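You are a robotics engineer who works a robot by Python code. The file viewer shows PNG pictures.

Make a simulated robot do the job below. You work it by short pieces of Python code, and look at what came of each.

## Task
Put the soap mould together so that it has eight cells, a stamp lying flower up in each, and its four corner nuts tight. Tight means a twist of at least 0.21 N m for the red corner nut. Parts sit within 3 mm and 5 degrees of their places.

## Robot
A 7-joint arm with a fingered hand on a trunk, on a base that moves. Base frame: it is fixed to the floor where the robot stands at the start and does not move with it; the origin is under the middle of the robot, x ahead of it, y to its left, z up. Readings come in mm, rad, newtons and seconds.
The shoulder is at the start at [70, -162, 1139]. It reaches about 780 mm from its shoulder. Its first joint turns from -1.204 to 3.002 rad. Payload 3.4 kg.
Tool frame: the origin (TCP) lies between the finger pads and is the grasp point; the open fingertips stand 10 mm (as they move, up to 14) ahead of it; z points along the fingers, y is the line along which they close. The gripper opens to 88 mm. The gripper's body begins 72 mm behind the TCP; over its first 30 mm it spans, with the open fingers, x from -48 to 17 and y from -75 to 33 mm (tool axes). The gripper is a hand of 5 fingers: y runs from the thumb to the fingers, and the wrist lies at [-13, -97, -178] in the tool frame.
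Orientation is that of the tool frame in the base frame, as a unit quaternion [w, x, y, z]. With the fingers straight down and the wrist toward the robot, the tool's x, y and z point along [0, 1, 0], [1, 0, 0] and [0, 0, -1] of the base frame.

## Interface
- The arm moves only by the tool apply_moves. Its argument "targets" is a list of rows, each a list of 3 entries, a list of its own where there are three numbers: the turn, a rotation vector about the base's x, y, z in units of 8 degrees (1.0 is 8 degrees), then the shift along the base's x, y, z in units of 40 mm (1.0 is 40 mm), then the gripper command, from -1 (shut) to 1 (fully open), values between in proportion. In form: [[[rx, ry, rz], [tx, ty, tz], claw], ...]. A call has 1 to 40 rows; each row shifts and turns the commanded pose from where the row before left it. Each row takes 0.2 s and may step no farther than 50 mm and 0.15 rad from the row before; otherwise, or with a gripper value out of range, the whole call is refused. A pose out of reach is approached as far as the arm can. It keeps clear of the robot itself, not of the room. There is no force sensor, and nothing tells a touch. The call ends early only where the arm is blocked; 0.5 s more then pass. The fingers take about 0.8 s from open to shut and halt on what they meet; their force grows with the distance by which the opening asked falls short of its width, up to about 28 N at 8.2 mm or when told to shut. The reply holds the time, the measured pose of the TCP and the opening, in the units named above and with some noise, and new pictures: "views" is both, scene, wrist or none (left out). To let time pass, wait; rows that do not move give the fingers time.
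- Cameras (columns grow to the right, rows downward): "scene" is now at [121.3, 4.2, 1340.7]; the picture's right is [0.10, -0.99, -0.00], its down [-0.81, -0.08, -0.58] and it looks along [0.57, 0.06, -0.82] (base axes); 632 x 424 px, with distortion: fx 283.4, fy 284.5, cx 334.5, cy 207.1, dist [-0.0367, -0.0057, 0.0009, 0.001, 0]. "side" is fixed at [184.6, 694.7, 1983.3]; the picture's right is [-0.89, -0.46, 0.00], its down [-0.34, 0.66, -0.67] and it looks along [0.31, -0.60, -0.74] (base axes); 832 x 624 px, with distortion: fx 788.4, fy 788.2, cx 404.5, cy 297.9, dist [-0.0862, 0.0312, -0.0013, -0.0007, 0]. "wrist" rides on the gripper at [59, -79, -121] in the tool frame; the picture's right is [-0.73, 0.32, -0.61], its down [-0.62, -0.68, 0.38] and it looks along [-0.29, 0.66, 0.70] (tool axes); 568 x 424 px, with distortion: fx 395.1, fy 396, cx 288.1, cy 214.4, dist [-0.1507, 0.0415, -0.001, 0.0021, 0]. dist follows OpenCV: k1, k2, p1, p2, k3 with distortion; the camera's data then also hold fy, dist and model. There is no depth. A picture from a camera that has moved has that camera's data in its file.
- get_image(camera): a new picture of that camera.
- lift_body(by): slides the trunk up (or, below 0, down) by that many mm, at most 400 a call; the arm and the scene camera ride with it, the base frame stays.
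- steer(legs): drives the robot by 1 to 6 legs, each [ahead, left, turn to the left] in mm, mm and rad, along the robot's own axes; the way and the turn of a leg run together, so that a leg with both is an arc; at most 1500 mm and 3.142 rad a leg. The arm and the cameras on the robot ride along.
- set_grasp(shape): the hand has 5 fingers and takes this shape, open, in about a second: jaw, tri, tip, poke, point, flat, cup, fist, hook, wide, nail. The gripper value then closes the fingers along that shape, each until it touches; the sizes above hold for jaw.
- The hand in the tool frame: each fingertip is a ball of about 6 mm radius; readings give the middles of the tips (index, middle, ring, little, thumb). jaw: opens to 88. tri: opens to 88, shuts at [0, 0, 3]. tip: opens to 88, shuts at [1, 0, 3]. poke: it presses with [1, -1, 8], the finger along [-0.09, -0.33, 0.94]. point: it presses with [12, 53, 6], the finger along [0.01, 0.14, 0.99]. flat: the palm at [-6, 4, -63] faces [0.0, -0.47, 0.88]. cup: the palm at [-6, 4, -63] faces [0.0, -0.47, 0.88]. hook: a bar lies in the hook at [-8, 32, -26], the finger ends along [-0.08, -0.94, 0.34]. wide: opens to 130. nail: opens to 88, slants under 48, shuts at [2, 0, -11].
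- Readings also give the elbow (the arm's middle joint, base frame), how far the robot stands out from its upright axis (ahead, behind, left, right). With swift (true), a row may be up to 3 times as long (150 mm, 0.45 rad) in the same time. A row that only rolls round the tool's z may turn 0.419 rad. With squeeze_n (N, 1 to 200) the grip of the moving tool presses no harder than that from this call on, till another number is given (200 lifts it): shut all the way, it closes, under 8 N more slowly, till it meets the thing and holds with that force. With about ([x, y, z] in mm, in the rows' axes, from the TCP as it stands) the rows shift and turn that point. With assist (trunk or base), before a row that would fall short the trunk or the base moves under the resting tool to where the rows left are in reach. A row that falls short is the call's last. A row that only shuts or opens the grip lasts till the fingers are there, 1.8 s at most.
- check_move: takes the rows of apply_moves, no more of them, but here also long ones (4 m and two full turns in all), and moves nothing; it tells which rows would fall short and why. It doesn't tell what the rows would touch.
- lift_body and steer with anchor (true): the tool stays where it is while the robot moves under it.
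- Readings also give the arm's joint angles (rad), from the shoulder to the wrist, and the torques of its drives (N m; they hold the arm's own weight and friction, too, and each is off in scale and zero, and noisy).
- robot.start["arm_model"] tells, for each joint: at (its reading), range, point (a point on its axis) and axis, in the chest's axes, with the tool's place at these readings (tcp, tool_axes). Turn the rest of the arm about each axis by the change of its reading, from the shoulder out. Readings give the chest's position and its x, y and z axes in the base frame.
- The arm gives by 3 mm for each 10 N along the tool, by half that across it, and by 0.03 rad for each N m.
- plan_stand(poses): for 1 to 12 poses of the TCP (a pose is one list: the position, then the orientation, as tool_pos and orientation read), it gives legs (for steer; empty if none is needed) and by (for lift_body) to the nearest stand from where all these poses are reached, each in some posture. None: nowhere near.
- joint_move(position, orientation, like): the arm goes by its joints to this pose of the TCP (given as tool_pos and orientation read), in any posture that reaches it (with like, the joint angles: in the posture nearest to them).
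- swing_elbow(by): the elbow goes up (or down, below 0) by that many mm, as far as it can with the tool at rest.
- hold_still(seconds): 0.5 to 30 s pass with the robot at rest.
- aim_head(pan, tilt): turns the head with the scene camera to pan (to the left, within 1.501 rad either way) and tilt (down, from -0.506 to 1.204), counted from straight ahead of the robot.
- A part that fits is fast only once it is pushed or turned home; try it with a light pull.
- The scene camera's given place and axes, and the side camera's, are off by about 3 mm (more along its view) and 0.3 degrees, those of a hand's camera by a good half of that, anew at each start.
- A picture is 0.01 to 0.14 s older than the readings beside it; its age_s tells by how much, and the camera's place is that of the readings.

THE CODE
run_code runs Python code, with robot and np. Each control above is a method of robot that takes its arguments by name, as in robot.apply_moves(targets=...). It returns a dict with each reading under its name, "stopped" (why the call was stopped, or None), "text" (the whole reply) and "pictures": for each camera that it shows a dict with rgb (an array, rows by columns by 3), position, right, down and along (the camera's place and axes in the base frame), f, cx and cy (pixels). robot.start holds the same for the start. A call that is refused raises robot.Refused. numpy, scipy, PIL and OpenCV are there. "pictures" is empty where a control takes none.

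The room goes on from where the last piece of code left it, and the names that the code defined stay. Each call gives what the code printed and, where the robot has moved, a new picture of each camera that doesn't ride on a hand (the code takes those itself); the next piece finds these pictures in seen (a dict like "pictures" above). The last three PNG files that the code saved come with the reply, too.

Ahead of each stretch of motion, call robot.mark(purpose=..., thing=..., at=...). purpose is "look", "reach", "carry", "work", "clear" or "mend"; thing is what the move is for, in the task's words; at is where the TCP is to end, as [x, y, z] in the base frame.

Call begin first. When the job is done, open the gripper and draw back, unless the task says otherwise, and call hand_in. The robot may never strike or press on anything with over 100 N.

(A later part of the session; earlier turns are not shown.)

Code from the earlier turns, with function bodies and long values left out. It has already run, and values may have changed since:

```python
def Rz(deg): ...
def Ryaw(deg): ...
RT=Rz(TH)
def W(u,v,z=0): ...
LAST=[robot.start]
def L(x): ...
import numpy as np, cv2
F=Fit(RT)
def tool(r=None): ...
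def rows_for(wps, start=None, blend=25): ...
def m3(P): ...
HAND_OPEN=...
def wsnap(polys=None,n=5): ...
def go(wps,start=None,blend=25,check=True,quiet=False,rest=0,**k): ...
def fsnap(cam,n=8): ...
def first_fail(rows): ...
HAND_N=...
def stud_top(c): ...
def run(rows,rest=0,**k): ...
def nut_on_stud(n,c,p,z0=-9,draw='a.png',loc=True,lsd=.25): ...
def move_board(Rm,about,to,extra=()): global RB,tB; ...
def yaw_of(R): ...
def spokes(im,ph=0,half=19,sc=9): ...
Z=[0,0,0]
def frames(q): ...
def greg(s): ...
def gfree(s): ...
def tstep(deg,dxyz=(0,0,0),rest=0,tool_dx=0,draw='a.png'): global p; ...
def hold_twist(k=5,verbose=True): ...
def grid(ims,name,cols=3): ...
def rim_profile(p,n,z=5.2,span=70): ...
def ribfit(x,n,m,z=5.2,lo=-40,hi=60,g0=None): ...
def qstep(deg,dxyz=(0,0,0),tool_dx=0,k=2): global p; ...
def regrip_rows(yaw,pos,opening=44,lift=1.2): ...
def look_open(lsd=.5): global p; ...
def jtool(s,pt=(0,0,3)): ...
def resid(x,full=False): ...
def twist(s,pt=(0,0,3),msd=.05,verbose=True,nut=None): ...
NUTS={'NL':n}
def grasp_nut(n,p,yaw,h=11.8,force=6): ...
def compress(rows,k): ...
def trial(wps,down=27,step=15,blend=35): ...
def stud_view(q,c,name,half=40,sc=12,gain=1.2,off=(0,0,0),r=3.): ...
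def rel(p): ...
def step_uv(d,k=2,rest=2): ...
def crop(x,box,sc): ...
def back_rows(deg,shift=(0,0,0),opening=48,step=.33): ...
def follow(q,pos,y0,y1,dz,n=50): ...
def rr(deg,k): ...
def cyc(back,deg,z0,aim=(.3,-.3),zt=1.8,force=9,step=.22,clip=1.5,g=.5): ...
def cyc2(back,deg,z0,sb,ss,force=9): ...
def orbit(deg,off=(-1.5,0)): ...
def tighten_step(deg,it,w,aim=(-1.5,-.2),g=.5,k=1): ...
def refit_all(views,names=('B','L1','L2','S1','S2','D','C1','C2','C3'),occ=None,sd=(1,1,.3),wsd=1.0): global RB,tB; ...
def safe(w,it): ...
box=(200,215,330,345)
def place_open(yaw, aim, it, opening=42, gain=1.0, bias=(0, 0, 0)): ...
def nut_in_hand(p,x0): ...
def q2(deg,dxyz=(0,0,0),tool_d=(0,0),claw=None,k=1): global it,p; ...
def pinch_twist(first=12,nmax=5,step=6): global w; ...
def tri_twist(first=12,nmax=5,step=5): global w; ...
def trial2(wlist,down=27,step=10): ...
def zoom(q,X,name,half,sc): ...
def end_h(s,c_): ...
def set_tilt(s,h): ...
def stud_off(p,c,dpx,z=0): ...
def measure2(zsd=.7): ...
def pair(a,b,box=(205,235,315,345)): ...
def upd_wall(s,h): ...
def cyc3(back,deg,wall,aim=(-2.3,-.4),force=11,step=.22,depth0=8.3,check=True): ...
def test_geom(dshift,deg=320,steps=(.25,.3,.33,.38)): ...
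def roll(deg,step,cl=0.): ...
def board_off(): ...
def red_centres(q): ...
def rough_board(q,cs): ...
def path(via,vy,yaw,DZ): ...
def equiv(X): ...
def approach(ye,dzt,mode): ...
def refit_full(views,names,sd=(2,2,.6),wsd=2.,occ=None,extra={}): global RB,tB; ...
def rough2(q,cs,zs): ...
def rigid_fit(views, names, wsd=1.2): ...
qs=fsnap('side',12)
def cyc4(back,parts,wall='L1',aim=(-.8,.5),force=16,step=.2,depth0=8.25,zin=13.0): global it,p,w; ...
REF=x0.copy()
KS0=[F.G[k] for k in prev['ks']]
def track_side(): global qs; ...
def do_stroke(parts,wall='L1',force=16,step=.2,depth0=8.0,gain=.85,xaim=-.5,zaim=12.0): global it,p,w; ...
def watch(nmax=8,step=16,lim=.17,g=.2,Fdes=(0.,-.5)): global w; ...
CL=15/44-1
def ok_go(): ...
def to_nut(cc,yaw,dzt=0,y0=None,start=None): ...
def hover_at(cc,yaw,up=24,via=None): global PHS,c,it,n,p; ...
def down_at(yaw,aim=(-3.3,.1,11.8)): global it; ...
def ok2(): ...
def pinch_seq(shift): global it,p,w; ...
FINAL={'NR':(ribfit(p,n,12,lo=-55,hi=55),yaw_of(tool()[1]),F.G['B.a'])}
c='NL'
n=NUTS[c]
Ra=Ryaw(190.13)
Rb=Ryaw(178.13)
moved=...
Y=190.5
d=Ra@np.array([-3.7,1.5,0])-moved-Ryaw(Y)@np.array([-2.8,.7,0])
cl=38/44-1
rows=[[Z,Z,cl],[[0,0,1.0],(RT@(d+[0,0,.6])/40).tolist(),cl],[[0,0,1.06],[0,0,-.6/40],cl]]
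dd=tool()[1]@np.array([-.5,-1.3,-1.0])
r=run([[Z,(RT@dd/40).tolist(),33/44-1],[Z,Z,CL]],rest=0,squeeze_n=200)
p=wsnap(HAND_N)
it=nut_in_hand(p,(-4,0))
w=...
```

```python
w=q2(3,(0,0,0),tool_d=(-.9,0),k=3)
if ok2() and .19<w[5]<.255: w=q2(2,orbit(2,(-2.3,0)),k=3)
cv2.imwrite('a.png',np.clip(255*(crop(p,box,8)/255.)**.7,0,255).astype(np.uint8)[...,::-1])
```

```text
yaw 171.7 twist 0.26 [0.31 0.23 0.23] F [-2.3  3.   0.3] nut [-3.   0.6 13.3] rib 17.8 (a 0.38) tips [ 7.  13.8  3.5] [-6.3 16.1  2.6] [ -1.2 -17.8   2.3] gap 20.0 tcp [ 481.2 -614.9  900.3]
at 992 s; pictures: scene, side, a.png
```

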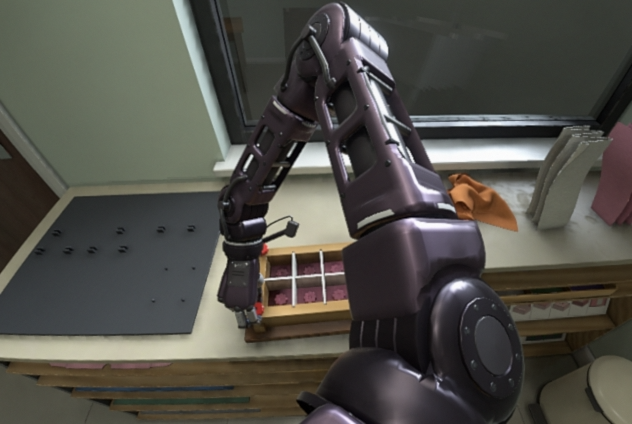

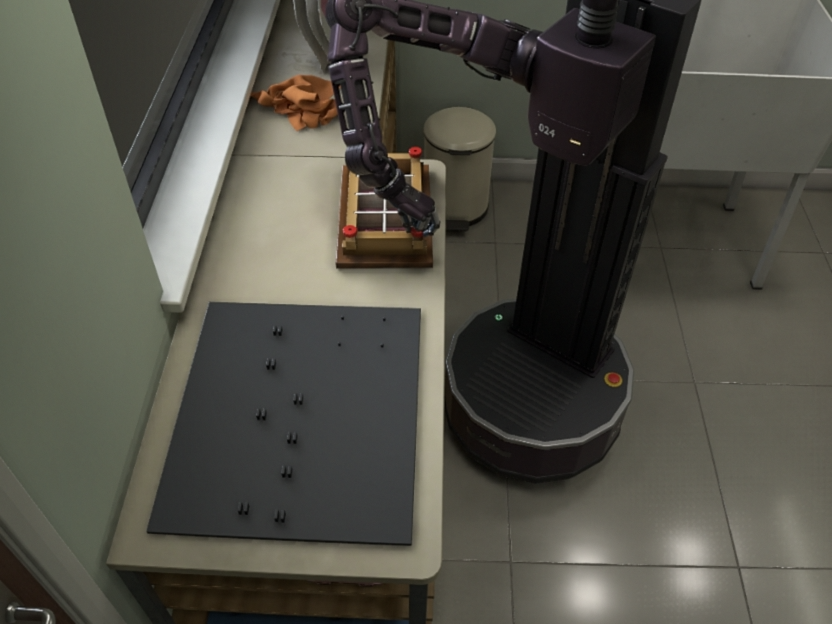

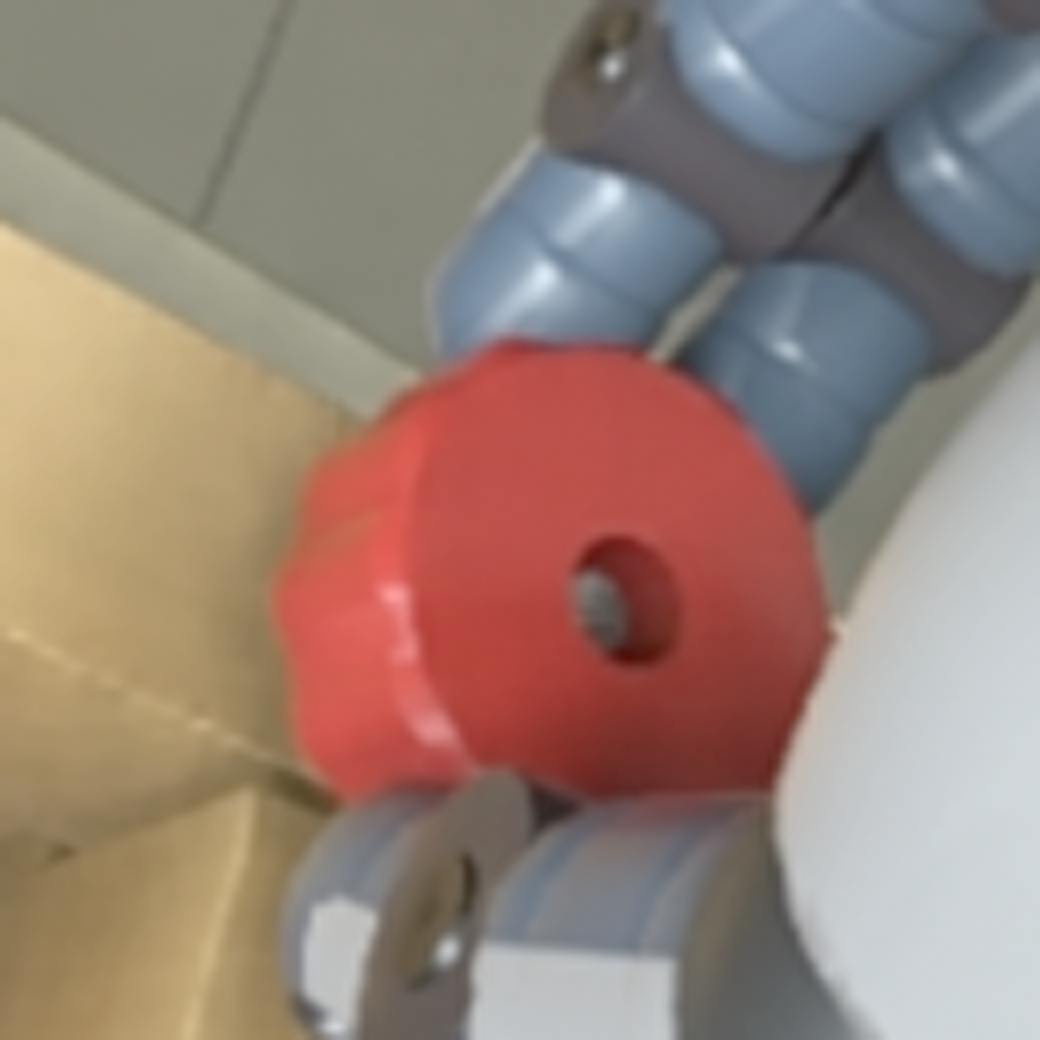

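```python
w=q2(2,orbit(2,(-2.5,0)),tool_d=(-.6,.4),k=3)
cv2.imwrite('a.png',np.clip(255*(crop(p,box,8)/255.)**.7,0,255).astype(np.uint8)[...,::-1])
```

```text
yaw 169.0 twist 0.13 [0.28 0.06 0.04] F [-2.7 -1.4 -0.3] nut [-1.1 -1.4 14. ] rib 12.0 (a 0.69) tips [6.6 9.4 3.1] [-6.3  8.   2.4] [ 8.   1.2 -2. ] gap 9.1 tcp [ 477.  -617.   901.7]
at 994 s; pictures: scene, side, a.png
```

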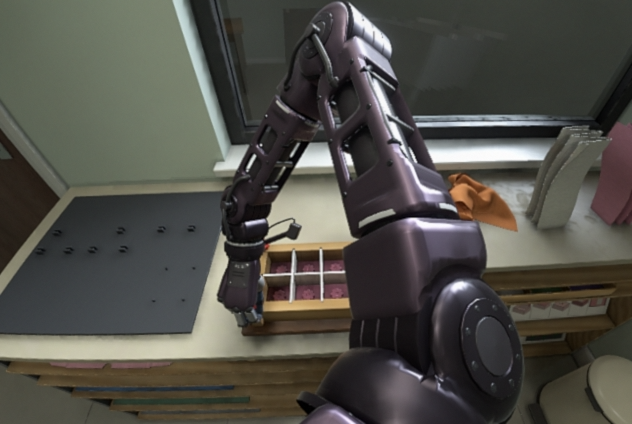

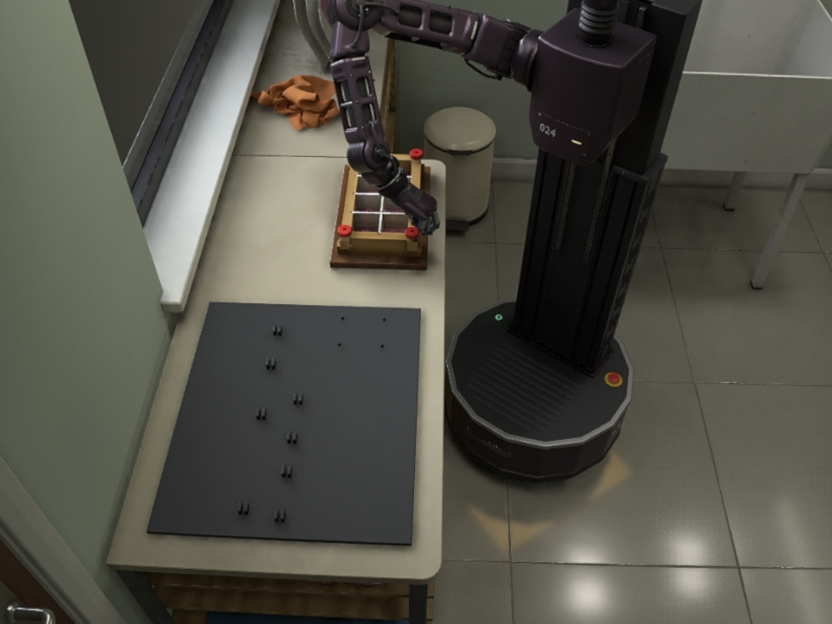

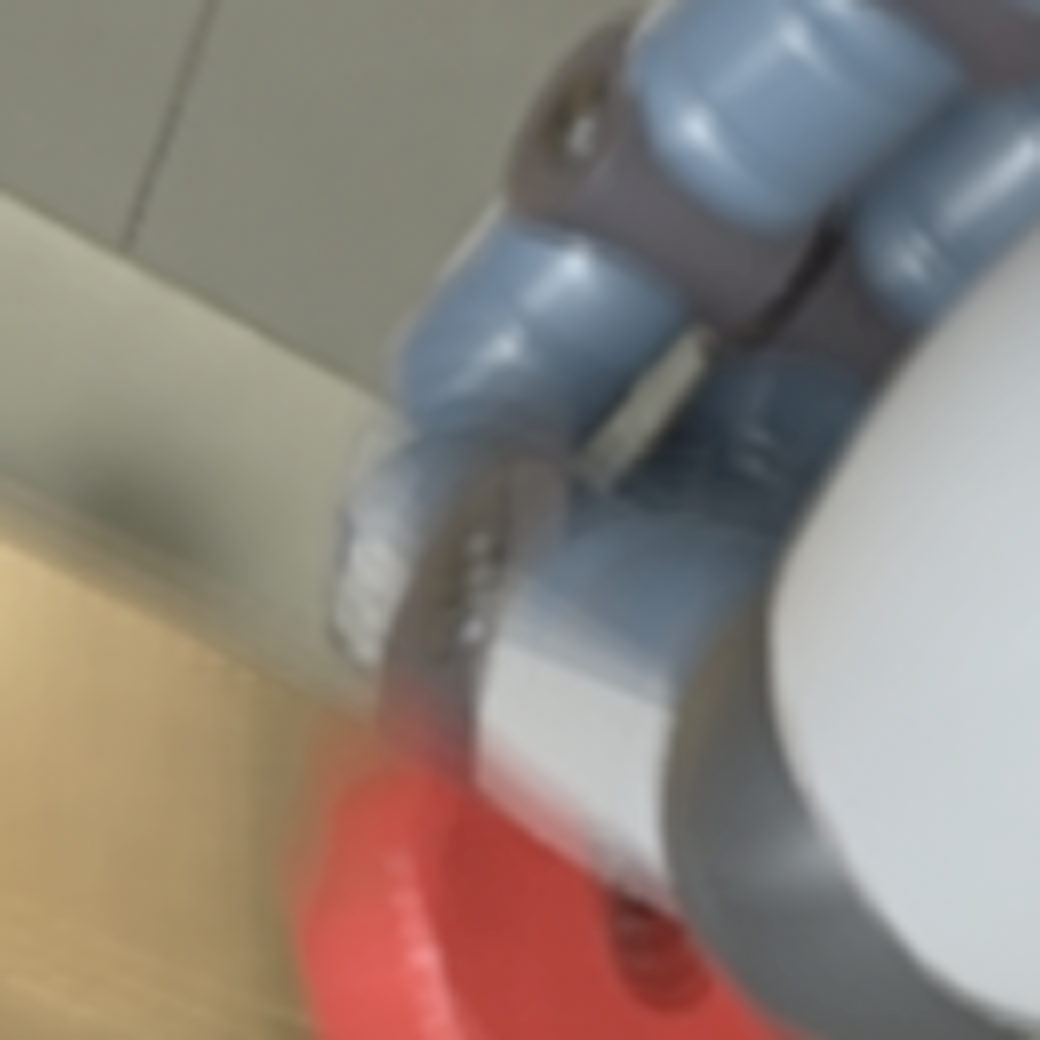

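```python
robot.mark(purpose='mend',thing='corner nut',at=L(W(*(tool()[0]+[0,0,24]))))
dd=tool()[1]@np.array([2.5,2.5,0.])
r=run([[Z,(RT@(dd+[0,0,2])/40).tolist(),CL],[Z,[0,0,7/40],CL],[Z,[0,0,8/40],CL],[Z,[0,0,5/40],24/44-1],[Z,[0,0,2/40],42/44-1]],rest=3)
def track_side2(cs=('NL','FL','NR')):
    global qs
    qs=fsnap('side',12)
    for k,v in zip(qs['ks'],KS0): F.G[k]=v
    old={x:stud_top(x).copy() for x in NUTS}; x1,ctr,f1=rough2(qs,list(cs),[-2]*len(cs)); x=x1-REF
    if np.abs(f1).max()<.8: move_board(Rz(x[2]),ctr,ctr+[x[0],x[1],0])
    print('side track',x.round(2),'res %.2f'%np.abs(f1).max(),{k:(stud_top(k)-old[k]).round(1)[:2] for k in old}); board_off()
track_side2()
p=wsnap(HAND_OPEN); d,it=nut_on_stud(n,c,p,z0=-12.4,draw='b.png',lsd=.6); print('ribs',np.array(ribfit(p,n,12,lo=-55,hi=55)))
```

```text
t 995.7 stop None tcp(uv) [ 475.46 -617.5   922.3 ] rpy [ -0.09  -0.07 169.12] gap 40.5 base [ 135.17 -780.99] 54.71 chest z 1188.1
   q [-0.894, 2.361, 0.236, 2.098, -0.363, 0.616, 1.161] tq [8.35, 2.39, 2.71, -0.38, 0.31, 0.2, 0.05] elbow [ 595.83 -785.09 1308.5 ]
   tips [[7.8, 27.9, 3.0], [-6.7, 27.3, 3.1]] [-0.4, -28.0, 3.2] roll room [1.222, -1.396]
side track [ 9.83  6.06 -4.18] res 0.33 {'NL': array([16. ,  9.5]), 'FL': array([16.1, -0.5]), 'NR': array([-2.7,  9.2]), 'FR': array([-2.5, -0.7])}
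board off start [ 6.6 19.9  0. ] |21.0| turn 3.0
locate [125, 124, 124, 118, 51] n=531 med 0.27 inl 0.79 [ 2.59 -1.25 -1.83  0.14 -0.08 -0.01] sd [0.2  0.21 0.18]
   nut [18, 18, 18, 18, 17] n=31 med 0.28 off tip [ -0.03   0.27 -12.63] sd [0.26 0.34 0.78] in tool [-15.67 -16.86  35.05] vtool [ 476.86 -619.2   921.41]
ribs [14.43  0.34  0.12]
at 996 s; pictures: scene, side, b.png
```

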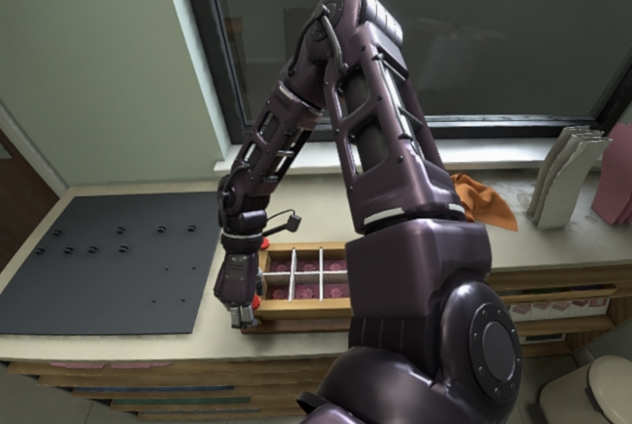

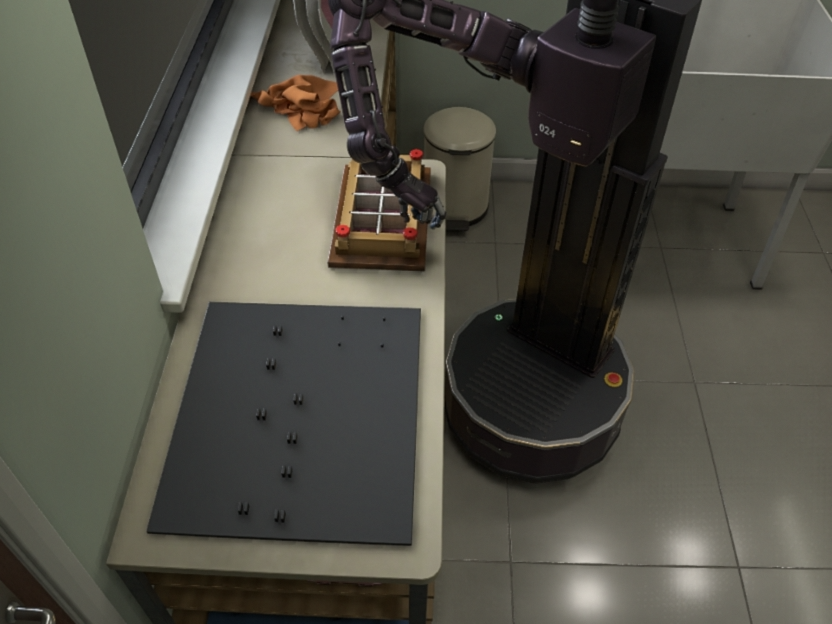

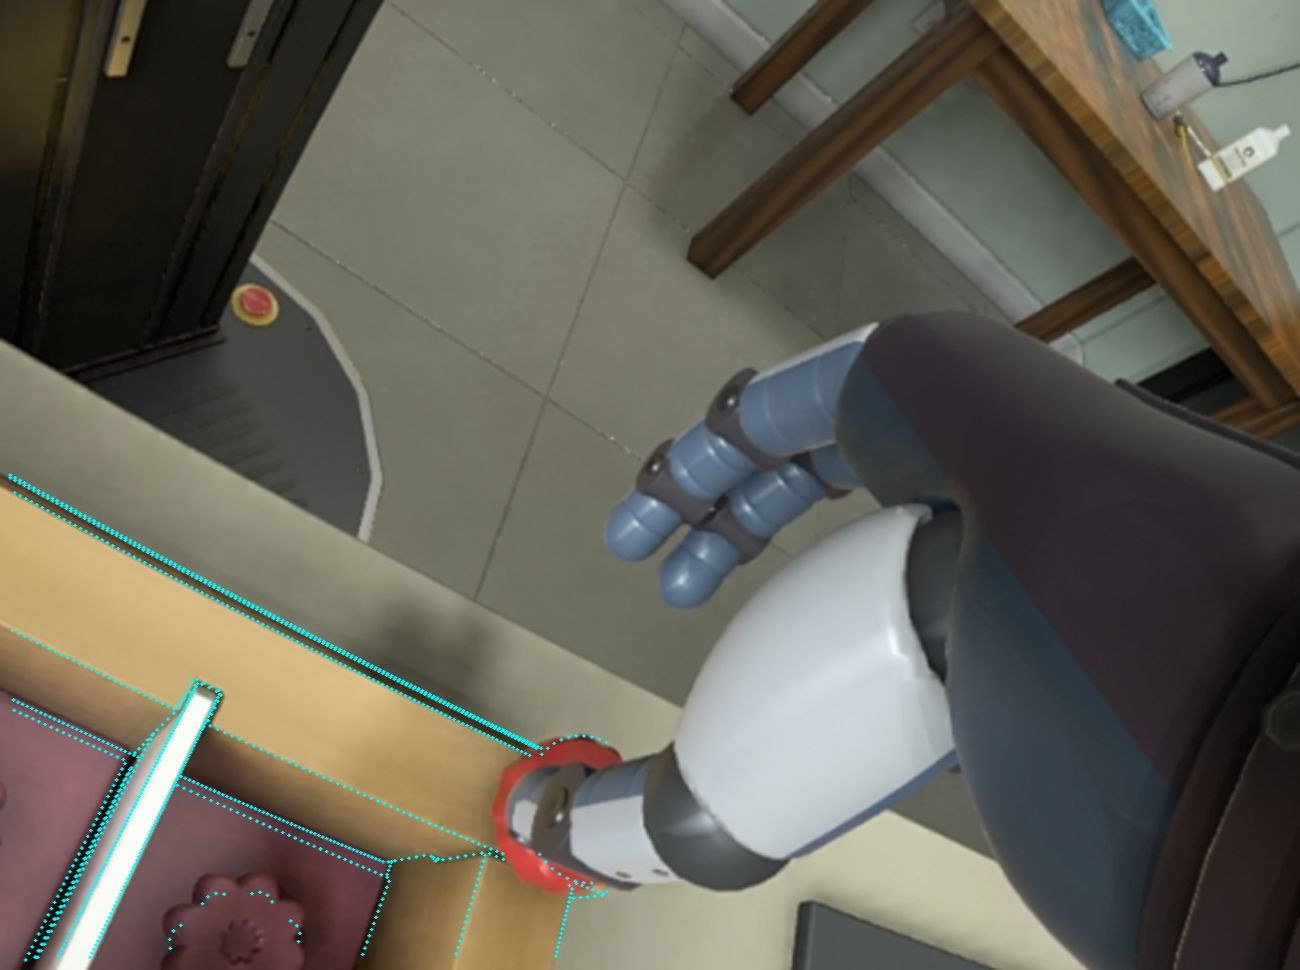

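```python
robot.mark(purpose='mend',thing='corner nut',at=L(W(*to_nut('NL',187.))))
t0,R0=tool(); nutp=t0+R0@np.array([-15.6,-16.9,34.8]); T=nutp-Ryaw(187.)@np.array([-3.0,.6,12.0])
r=go([(T+[0,0,23],187.,42,20),(T+[0,0,9],187.,42,12),(T,187.,42,7)],blend=4,rest=2); it=look_open(); twist(r)
```

```text
t 997.6 stop None tcp(uv) [ 496.54 -607.39  900.3 ] rpy [  -0.21    0.14 -173.25] gap 40.5 base [ 135.17 -780.99] 54.71 chest z 1188.1
   q [-1.054, 2.435, 0.342, 1.899, -0.421, 0.829, 0.956] tq [10.04, 1.58, 2.49, -0.49, 0.39, 0.22, 0.06] elbow [ 601.01 -749.52 1282.8 ]
locate [142, 142, 142, 141, 42] n=618 med 0.28 inl 0.72 [ 2.76 -2.04 -1.3  -0.03 -0.06 -0.04] sd [0.19 0.17 0.13]
   nut [40, 40, 40, 40, 40] n=66 med 0.24 off tip [ -0.12   0.46 -12.81] sd [0.35 0.21 0.52] in tool [-3.33  2.57 14.05] vtool [ 499.26 -609.8   900.27]
   ribs open [11.86  0.34  0.16]
   t 997.6 F [ 0.3 -0.2 -0.3] M [ 0.01 -0.01] TWIST 0.04 +- 0.04 res [ 1.  -0.6 -0.4  0.8 -0.1 -0.4 -0.1] gap 40.5
at 998 s; pictures: scene, side
```

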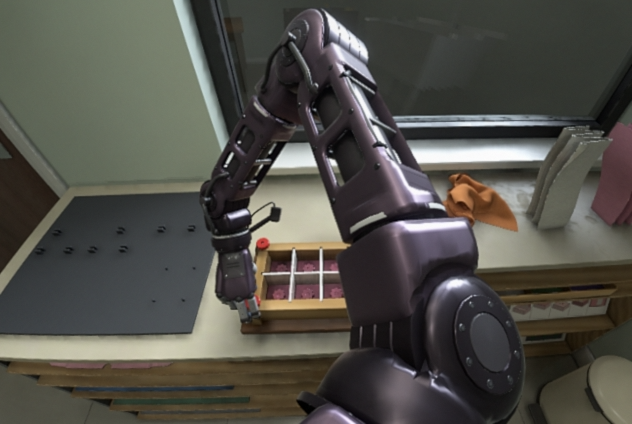

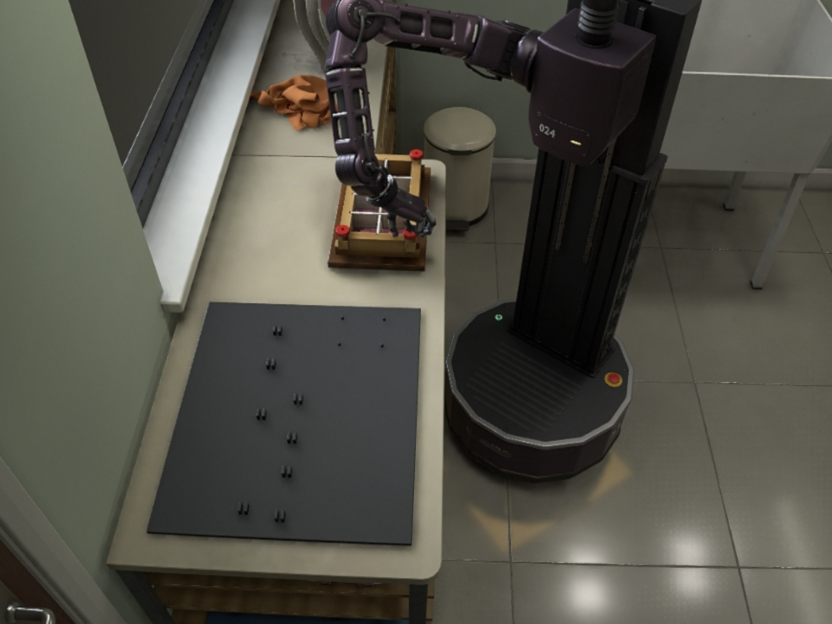

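```python
robot.mark(purpose='work',thing='corner nut',at=L(W(*tool()[0])))
dd=tool()[1]@np.array([-.4,1.9,1.6])
r=run([[Z,(RT@dd/40).tolist(),33/44-1],[Z,Z,CL]],rest=0,squeeze_n=200)
p=wsnap(HAND_N); it=nut_in_hand(p,(-4,0)); print(it,np.array(ribfit(p,n,12,lo=-55,hi=15))); w=twist(r,nut=it)
w=q2(12,orbit(12,(-4.7,.5)),tool_d=(-.9,.8 if w[1]<1.5 else 0))
if ok2() and w[0]>-5.5: w=q2(4,orbit(4,(-5,.5)),tool_d=(-1.2,0),k=2)
cv2.imwrite('a.png',np.clip(255*(crop(p,box,8)/255.)**.7,0,255).astype(np.uint8)[...,::-1])
```

```text
t 998.9 stop None tcp(uv) [ 498.37 -605.59  899.2 ] rpy [  -0.17    0.3  -173.35] gap 21.1 base [ 135.26 -781.03] 54.71 chest z 1186.9
   q [-1.061, 2.442, 0.347, 1.899, -0.419, 0.82, 0.958] tq [9.71, 2.22, 2.98, 0.98, 0.93, 0.45, 0.06] elbow [ 598.9  -747.66 1281.9 ]
   tips [[6.4, 16.4, 1.5], [-8.9, 15.9, 2.3]] [2.2, -15.3, 2.2] roll room [1.745, -0.698]
[-1.7   2.12 12.06] [14.23  0.17  0.25]
   t 998.9 F [-0.1  2.9 -0.9] M [0.02 0.  ] TWIST -0.01 +- 0.04 res [ 1.   1.  -0.3  0.9 -0.3 -0.4  0.2] gap 21.1
yaw 175.1 twist 0.08 [0.08] F [-3.2  5.9  0.5] nut [-2.   0.5 11.6] rib 13.3 (a 0.31) tips [ 9.  14.4  1.5] [-8.9 15.9  2.3] [ -1.6 -17.6   1.8] gap 20.7 tcp [ 496.1 -606.3  899.1]
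yaw 171.2 twist 0.17 [0.17 0.17] F [-2.6  5.5 -0.2] nut [-1.6 -0.  11.1] rib 14.3 (a 0.31) tips [ 6.9 14.5  2.4] [-7.1 15.7  2.8] [ -1.6 -17.6   1.8] gap 20.5 tcp [ 495.6 -606.3  899.2]
at 1002 s; pictures: scene, side, a.png
```

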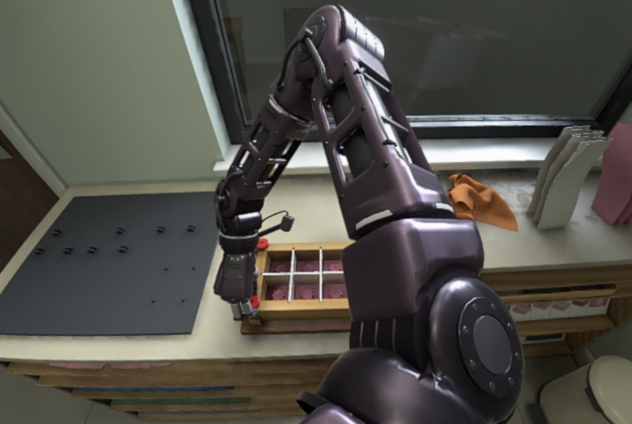

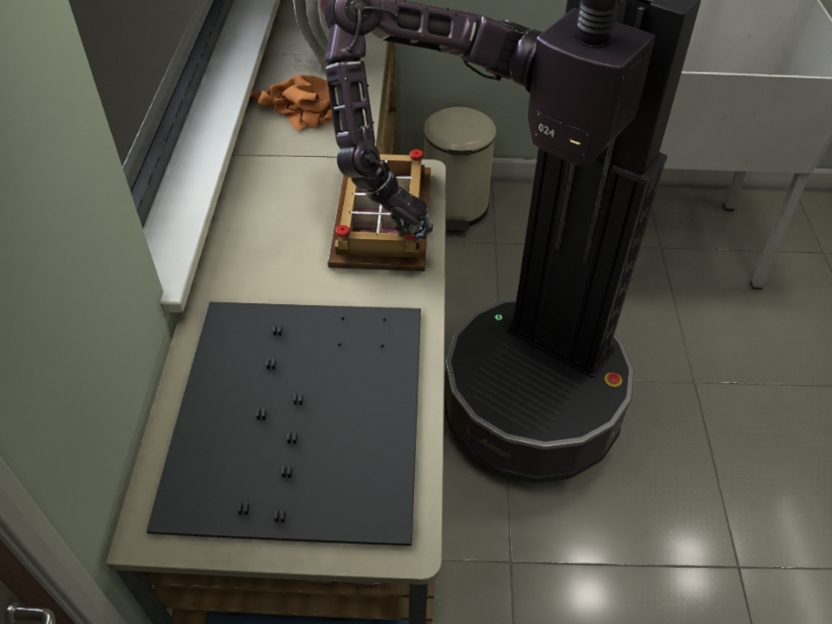

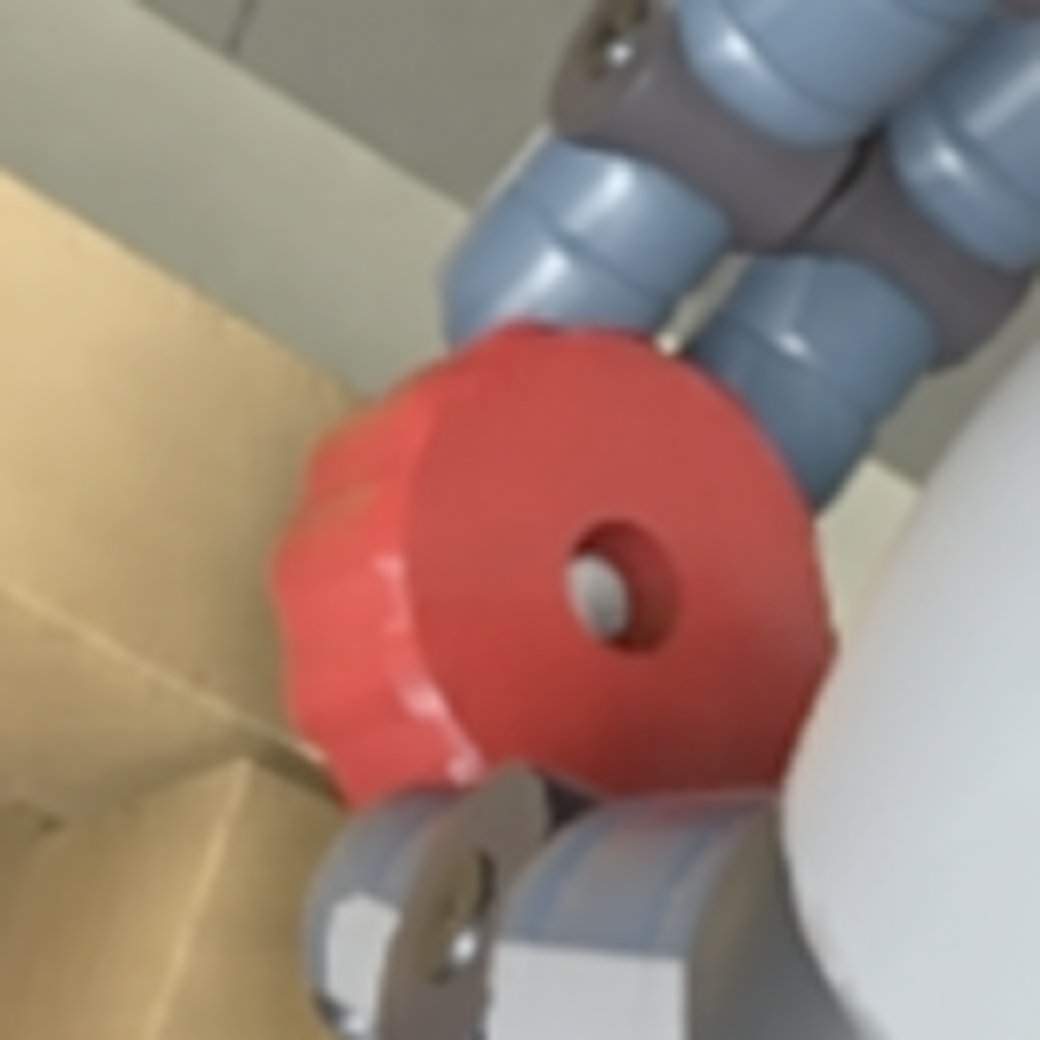

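```python
robot.mark(purpose='clear',thing='corner nut',at=L(W(*(tool()[0]+[0,0,25]))))
r=run([[Z,Z,42/44-1]]); it=look_open(); FINAL['NL']=(ribfit(p,n,12,lo=-55,hi=55),yaw_of(tool()[1]),F.G['B.a'])
t0=tool()[0]; c='FL'; n=NUTS[c]; yaw=144.; T=to_nut('FL',yaw)
robot.mark(purpose='reach',thing='corner nut',at=L(W(*T)))
wps=[(t0+[0,0,26],170,42,13),((t0+T)/2*[1,1,0]+[0,0,936],157,42),(T+[0,0,25],yaw,42)]
print(first_fail((rows_for(wps+[(T,yaw,42)],None,15)[0]+roll(-60,.15))[:40]))
r=go(wps,blend=10,rest=2); assert not r['stopped'] and 'out of reach' not in r['text']
p=wsnap(HAND_OPEN); d,it=nut_on_stud(n,c,p,z0=-12.4,draw='b.png',lsd=.6); PHS=ribfit(p,n,12,lo=-55,hi=55); print('ribs',np.array(PHS)); twist(r); pFLh=p
```

```text
t 1003.1 stop None tcp(uv) [ 493.2  -606.26  899.5 ] rpy [ -0.21   0.27 170.75] gap 42.0 base [ 135.17 -780.99] 54.71 chest z 1187.9
   q [-1.011, 2.381, 0.29, 1.974, -0.349, 0.656, 1.091] tq [9.4, 1.91, 2.58, -0.42, 0.36, 0.21, 0.05] elbow [ 598.42 -767.31 1287.2 ]
   tips [[8.5, 27.9, 3.2], [-6.5, 27.1, 2.9]] [0.2, -28.3, 1.9] roll room [1.571, -0.873]
locate [122, 122, 109, 107, 22] n=497 med 0.31 inl 0.69 [ 2.99 -3.33 -0.1   0.13 -0.17 -0.07] sd [0.24 0.22 0.19]
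   nut [42, 42, 42, 42, 20] n=71 med 0.19 off tip [  0.68   1.04 -11.21] sd [0.25 0.26 0.44] in tool [-0.93 -1.43 13.08] vtool [ 495.47 -606.95  900.87]
   ribs open [12.7   0.25  0.26]
(None, '')
t 1005.0 stop None tcp(uv) [ 630.92 -609.05  922.2 ] rpy [  0.31   0.19 144.03] gap 41.9 base [ 135.17 -780.99] 54.71 chest z 1185.6
   q [-0.949, 2.203, 0.22, 1.573, -0.211, 0.883, 1.169] tq [9.62, 3.98, 2.58, -1.25, 0.35, 0.14, 0.04] elbow [ 609.91 -821.28 1270.6 ]
locate [284, 284, 284, 284, 81] n=846 med 0.25 inl 0.74 [ 2.67 -1.78 -0.88 -0.01  0.03  0.01] sd [0.11 0.21 0.13]
   nut [69, 69, 69, 69, 69] n=112 med 0.24 off tip [  0.16   1.23 -13.43] sd [0.13 0.3  0.42] in tool [-2.87  3.12 36.83] vtool [ 633.5  -613.01  922.46]
ribs [29.65  0.24  0.16]
   t 1005.0 F [ 0.3 -0.1  0.4] M [ 0.03 -0.01] TWIST 0.01 +- 0.04 res [ 2.7  1.6 -1.5  1.8 -0.2 -0.9  0.1] gap 41.9
at 1005 s; pictures: scene, side, b.png
```

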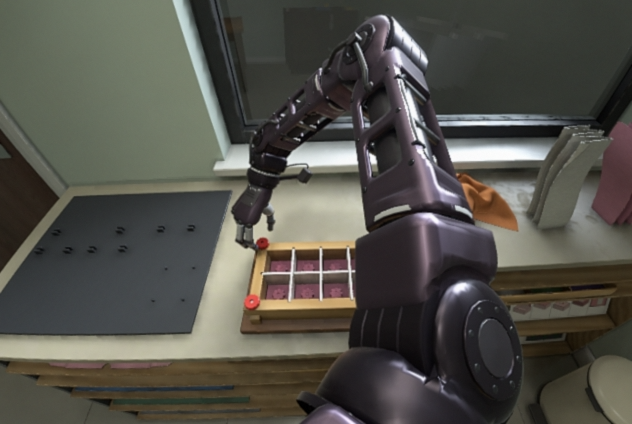

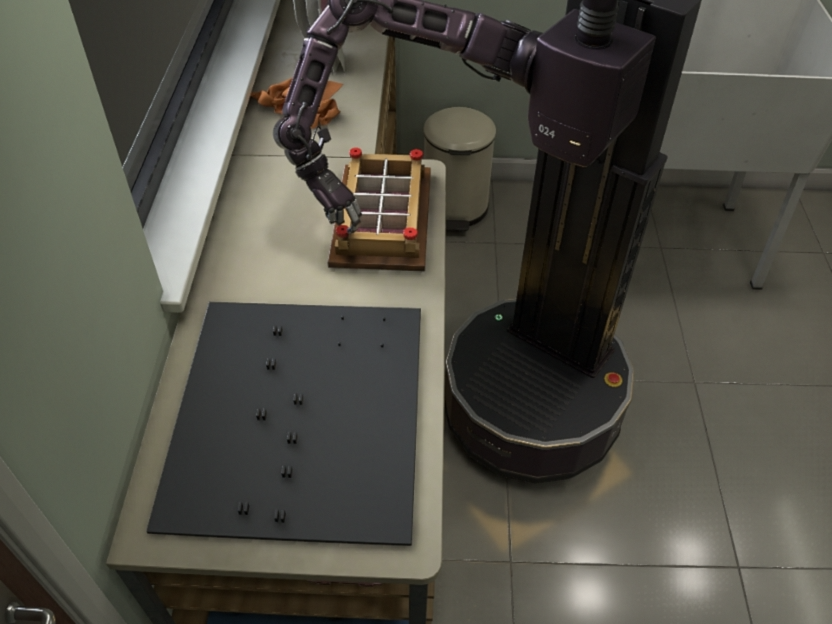

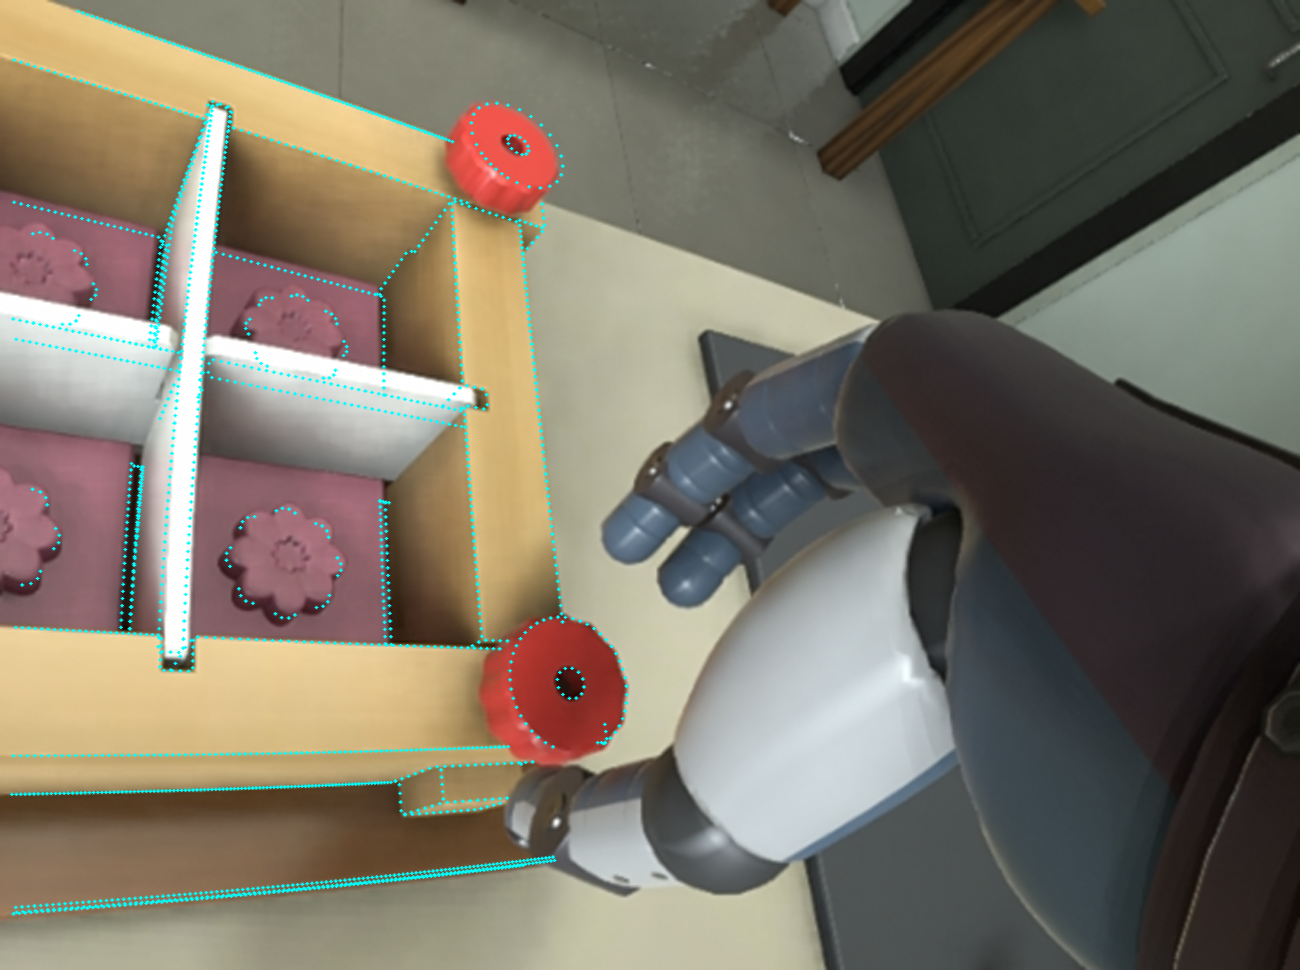

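```python
it=np.array([-2.6,2.6,35.9])
down_at(143.,aim=(-3.2,.3,12.0))
```

```text
t 1006.3 stop None tcp(uv) [ 629.69 -610.02  899.  ] rpy [ -0.06  -0.25 143.13] gap 41.9 base [ 135.17 -780.99] 54.71 chest z 1185.6
   q [-1.026, 2.19, 0.248, 1.571, -0.197, 0.827, 1.136] tq [9.68, 3.11, 2.75, -1.23, 0.39, 0.15, 0.04] elbow [ 613.58 -819.57 1258.7 ]
locate [270, 270, 269, 269, 105] n=815 med 0.27 inl 0.74 [ 1.1  -2.81  0.07 -0.04 -0.1  -0.04] sd [0.09 0.18 0.11]
   nut [47, 47, 47, 47, 47] n=77 med 0.20 off tip [  0.37   0.6  -12.24] sd [0.15 0.34 0.45] in tool [-4.03  0.22 12.03] vtool [ 630.49 -613.16  898.81]
   ribs open [28.95  0.31  0.18]
   t 1006.3 F [ 0.2 -0.1 -0.1] M [ 0.01 -0.02] TWIST 0.02 +- 0.04 res [ 2.1 -0.  -0.8  1.5 -0.2 -0.7  0. ] gap 41.9
at 1006 s; pictures: scene, side
```

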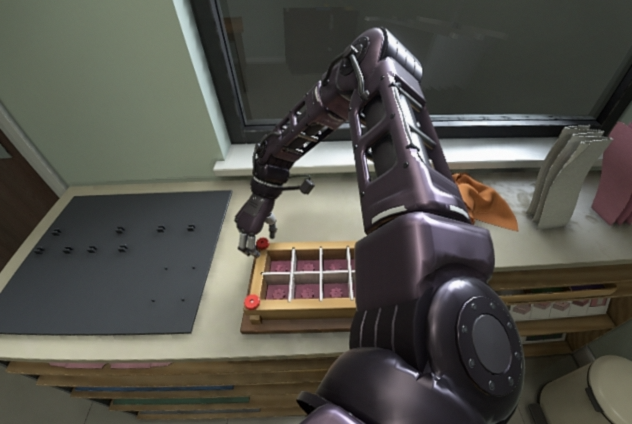

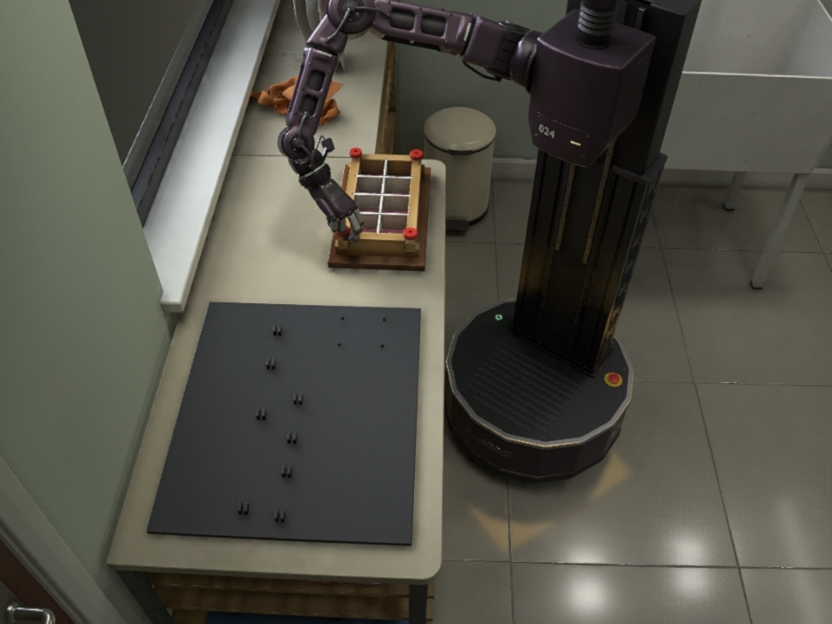

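```python
robot.mark(purpose='work',thing='corner nut',at=L(W(*tool()[0])))
dd=tool()[1]@np.array([-.9,0,.2])
r=run([[Z,(RT@dd/40).tolist(),33/44-1],[Z,Z,CL]],rest=0,squeeze_n=200)
p=wsnap(HAND_N); it=nut_in_hand(p,(-4,0)); print(it,np.array(ribfit(p,n,12,lo=-55,hi=15))); w=twist(r,nut=it)
w=q2(12,orbit(12,(-4.7,.5)),tool_d=(-.8,.9 if w[1]<1.5 else 0))
if ok2() and w[0]>-5.5: w=q2(4,orbit(4,(-5,.5)),tool_d=(-1.2,0),k=2)
cv2.imwrite('a.png',np.clip(255*(crop(p,box,8)/255.)**.7,0,255).astype(np.uint8)[...,::-1])
```

```text
t 1007.9 stop None tcp(uv) [ 630.05 -611.85  898.2 ] rpy [ -0.16  -0.02 143.29] gap 21.2 base [ 135.13 -781.08] 54.71 chest z 1185.3
   q [-1.025, 2.19, 0.246, 1.571, -0.199, 0.827, 1.136] tq [10.16, 3.65, 3.6, -0.82, 1.07, 0.19, 0.04] elbow [ 615.28 -823.24 1261.6 ]
   tips [[8.3, 13.3, 2.9], [-8.0, 17.0, 1.3]] [0.7, -15.9, 2.3] roll room [3.665, -0.873]
[-4.73  0.66 11.57] [0.91 0.37 0.2 ]
   t 1007.9 F [-0.7  2.2 -0.9] M [-0.   -0.02] TWIST 0.04 +- 0.04 res [ 1.8  0.4 -1.5  0.9  0.6 -0.5 -0.4] gap 21.2
yaw 131.7 twist 0.19 [0.19] F [-3.   3.8 -0.3] nut [-5.9  1.2 12.7] rib 29.9 (a 0.33) tips [ 7.  12.9  2.1] [-7.2 16.9  1.5] [ -2.  -17.3   2. ] gap 20.3 tcp [ 628.1 -610.7  898.9]
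yaw 127.3 twist 0.22 [0.24 0.2 ] F [-2.4  5.4  0.2] nut [-4.9  0.4 11.8] rib 1.3 (a 0.48) tips [ 7.  12.9  2.1] [-7.4 17.   1.9] [ -2.3 -17.4   1.3] gap 21.5 tcp [ 628.2 -610.2  899. ]
at 1010 s; pictures: scene, side, a.png
```

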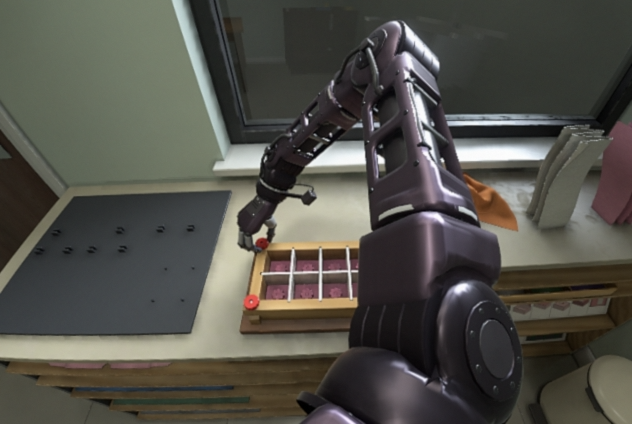

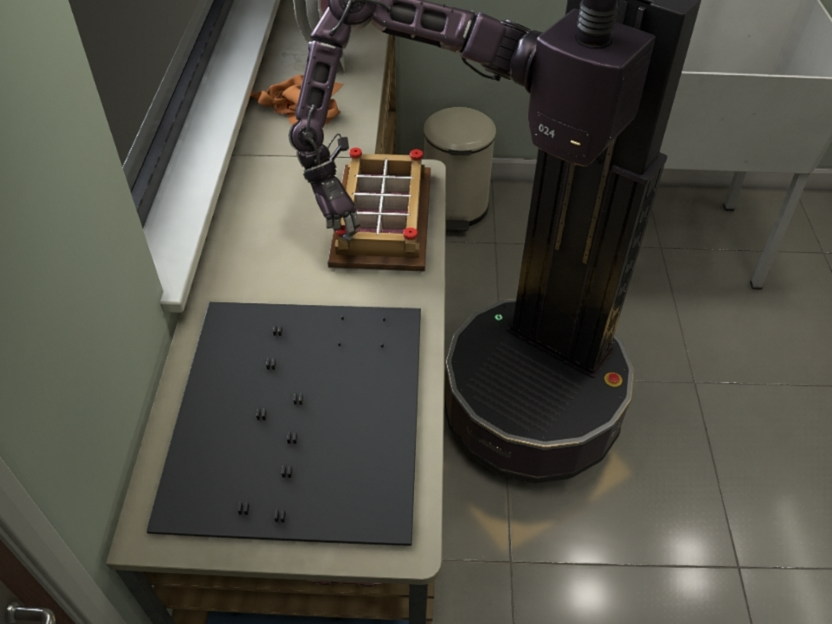

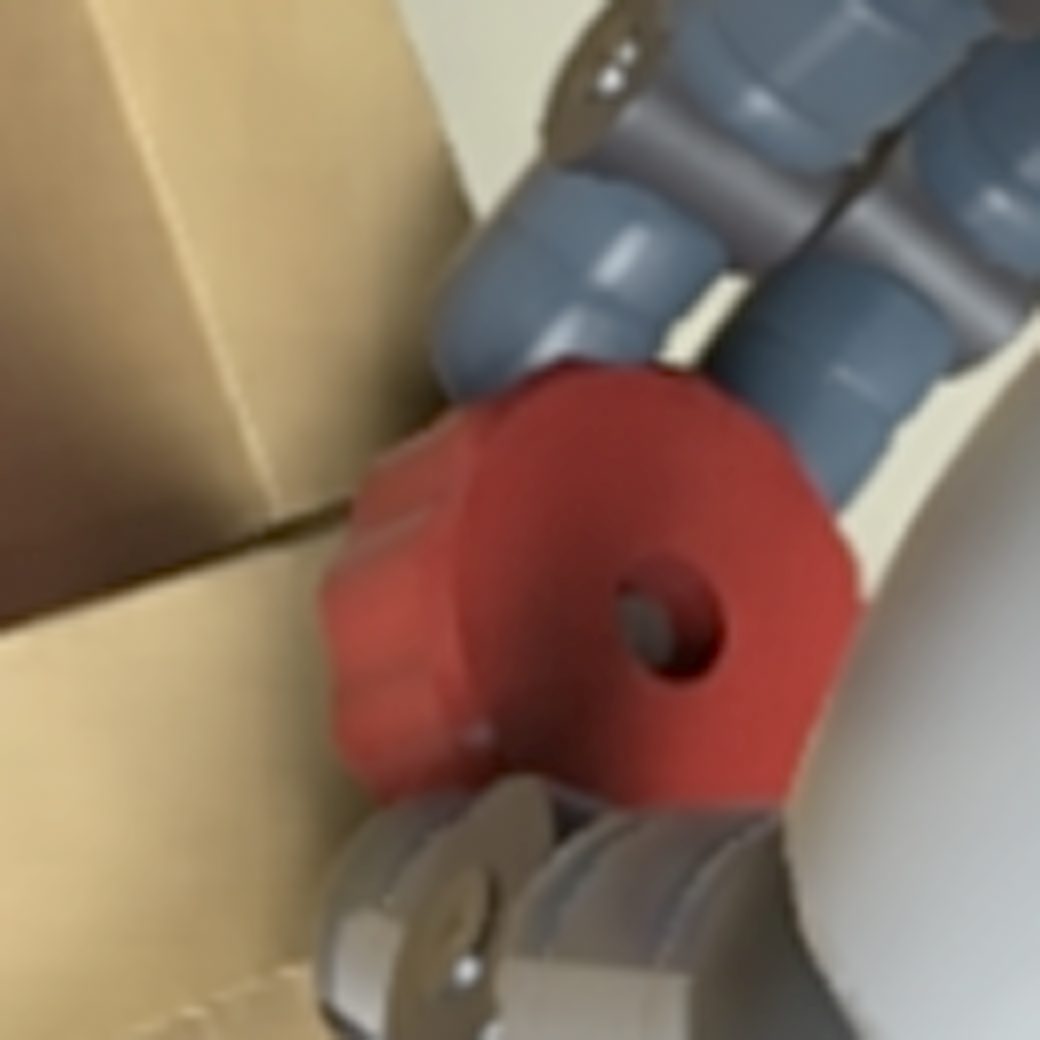

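```python
w=q2(3,(0,0,0),tool_d=(-1.9,0),k=3)
cv2.imwrite('a.png',np.clip(255*(crop(p,box,8)/255.)**.7,0,255).astype(np.uint8)[...,::-1])
```

```text
yaw 124.9 twist 0.27 [0.31 0.24 0.25] F [-3.3  5.5  0.2] nut [-3.1 -0.  11.3] rib 29.4 (a 0.42) tips [ 7.8 14.1  2.5] [-7.5 15.8  1.8] [ -1.1 -17.3   1.5] gap 21.0 tcp [ 630.1 -611.   898.2]
at 1012 s; pictures: scene, side, a.png
```

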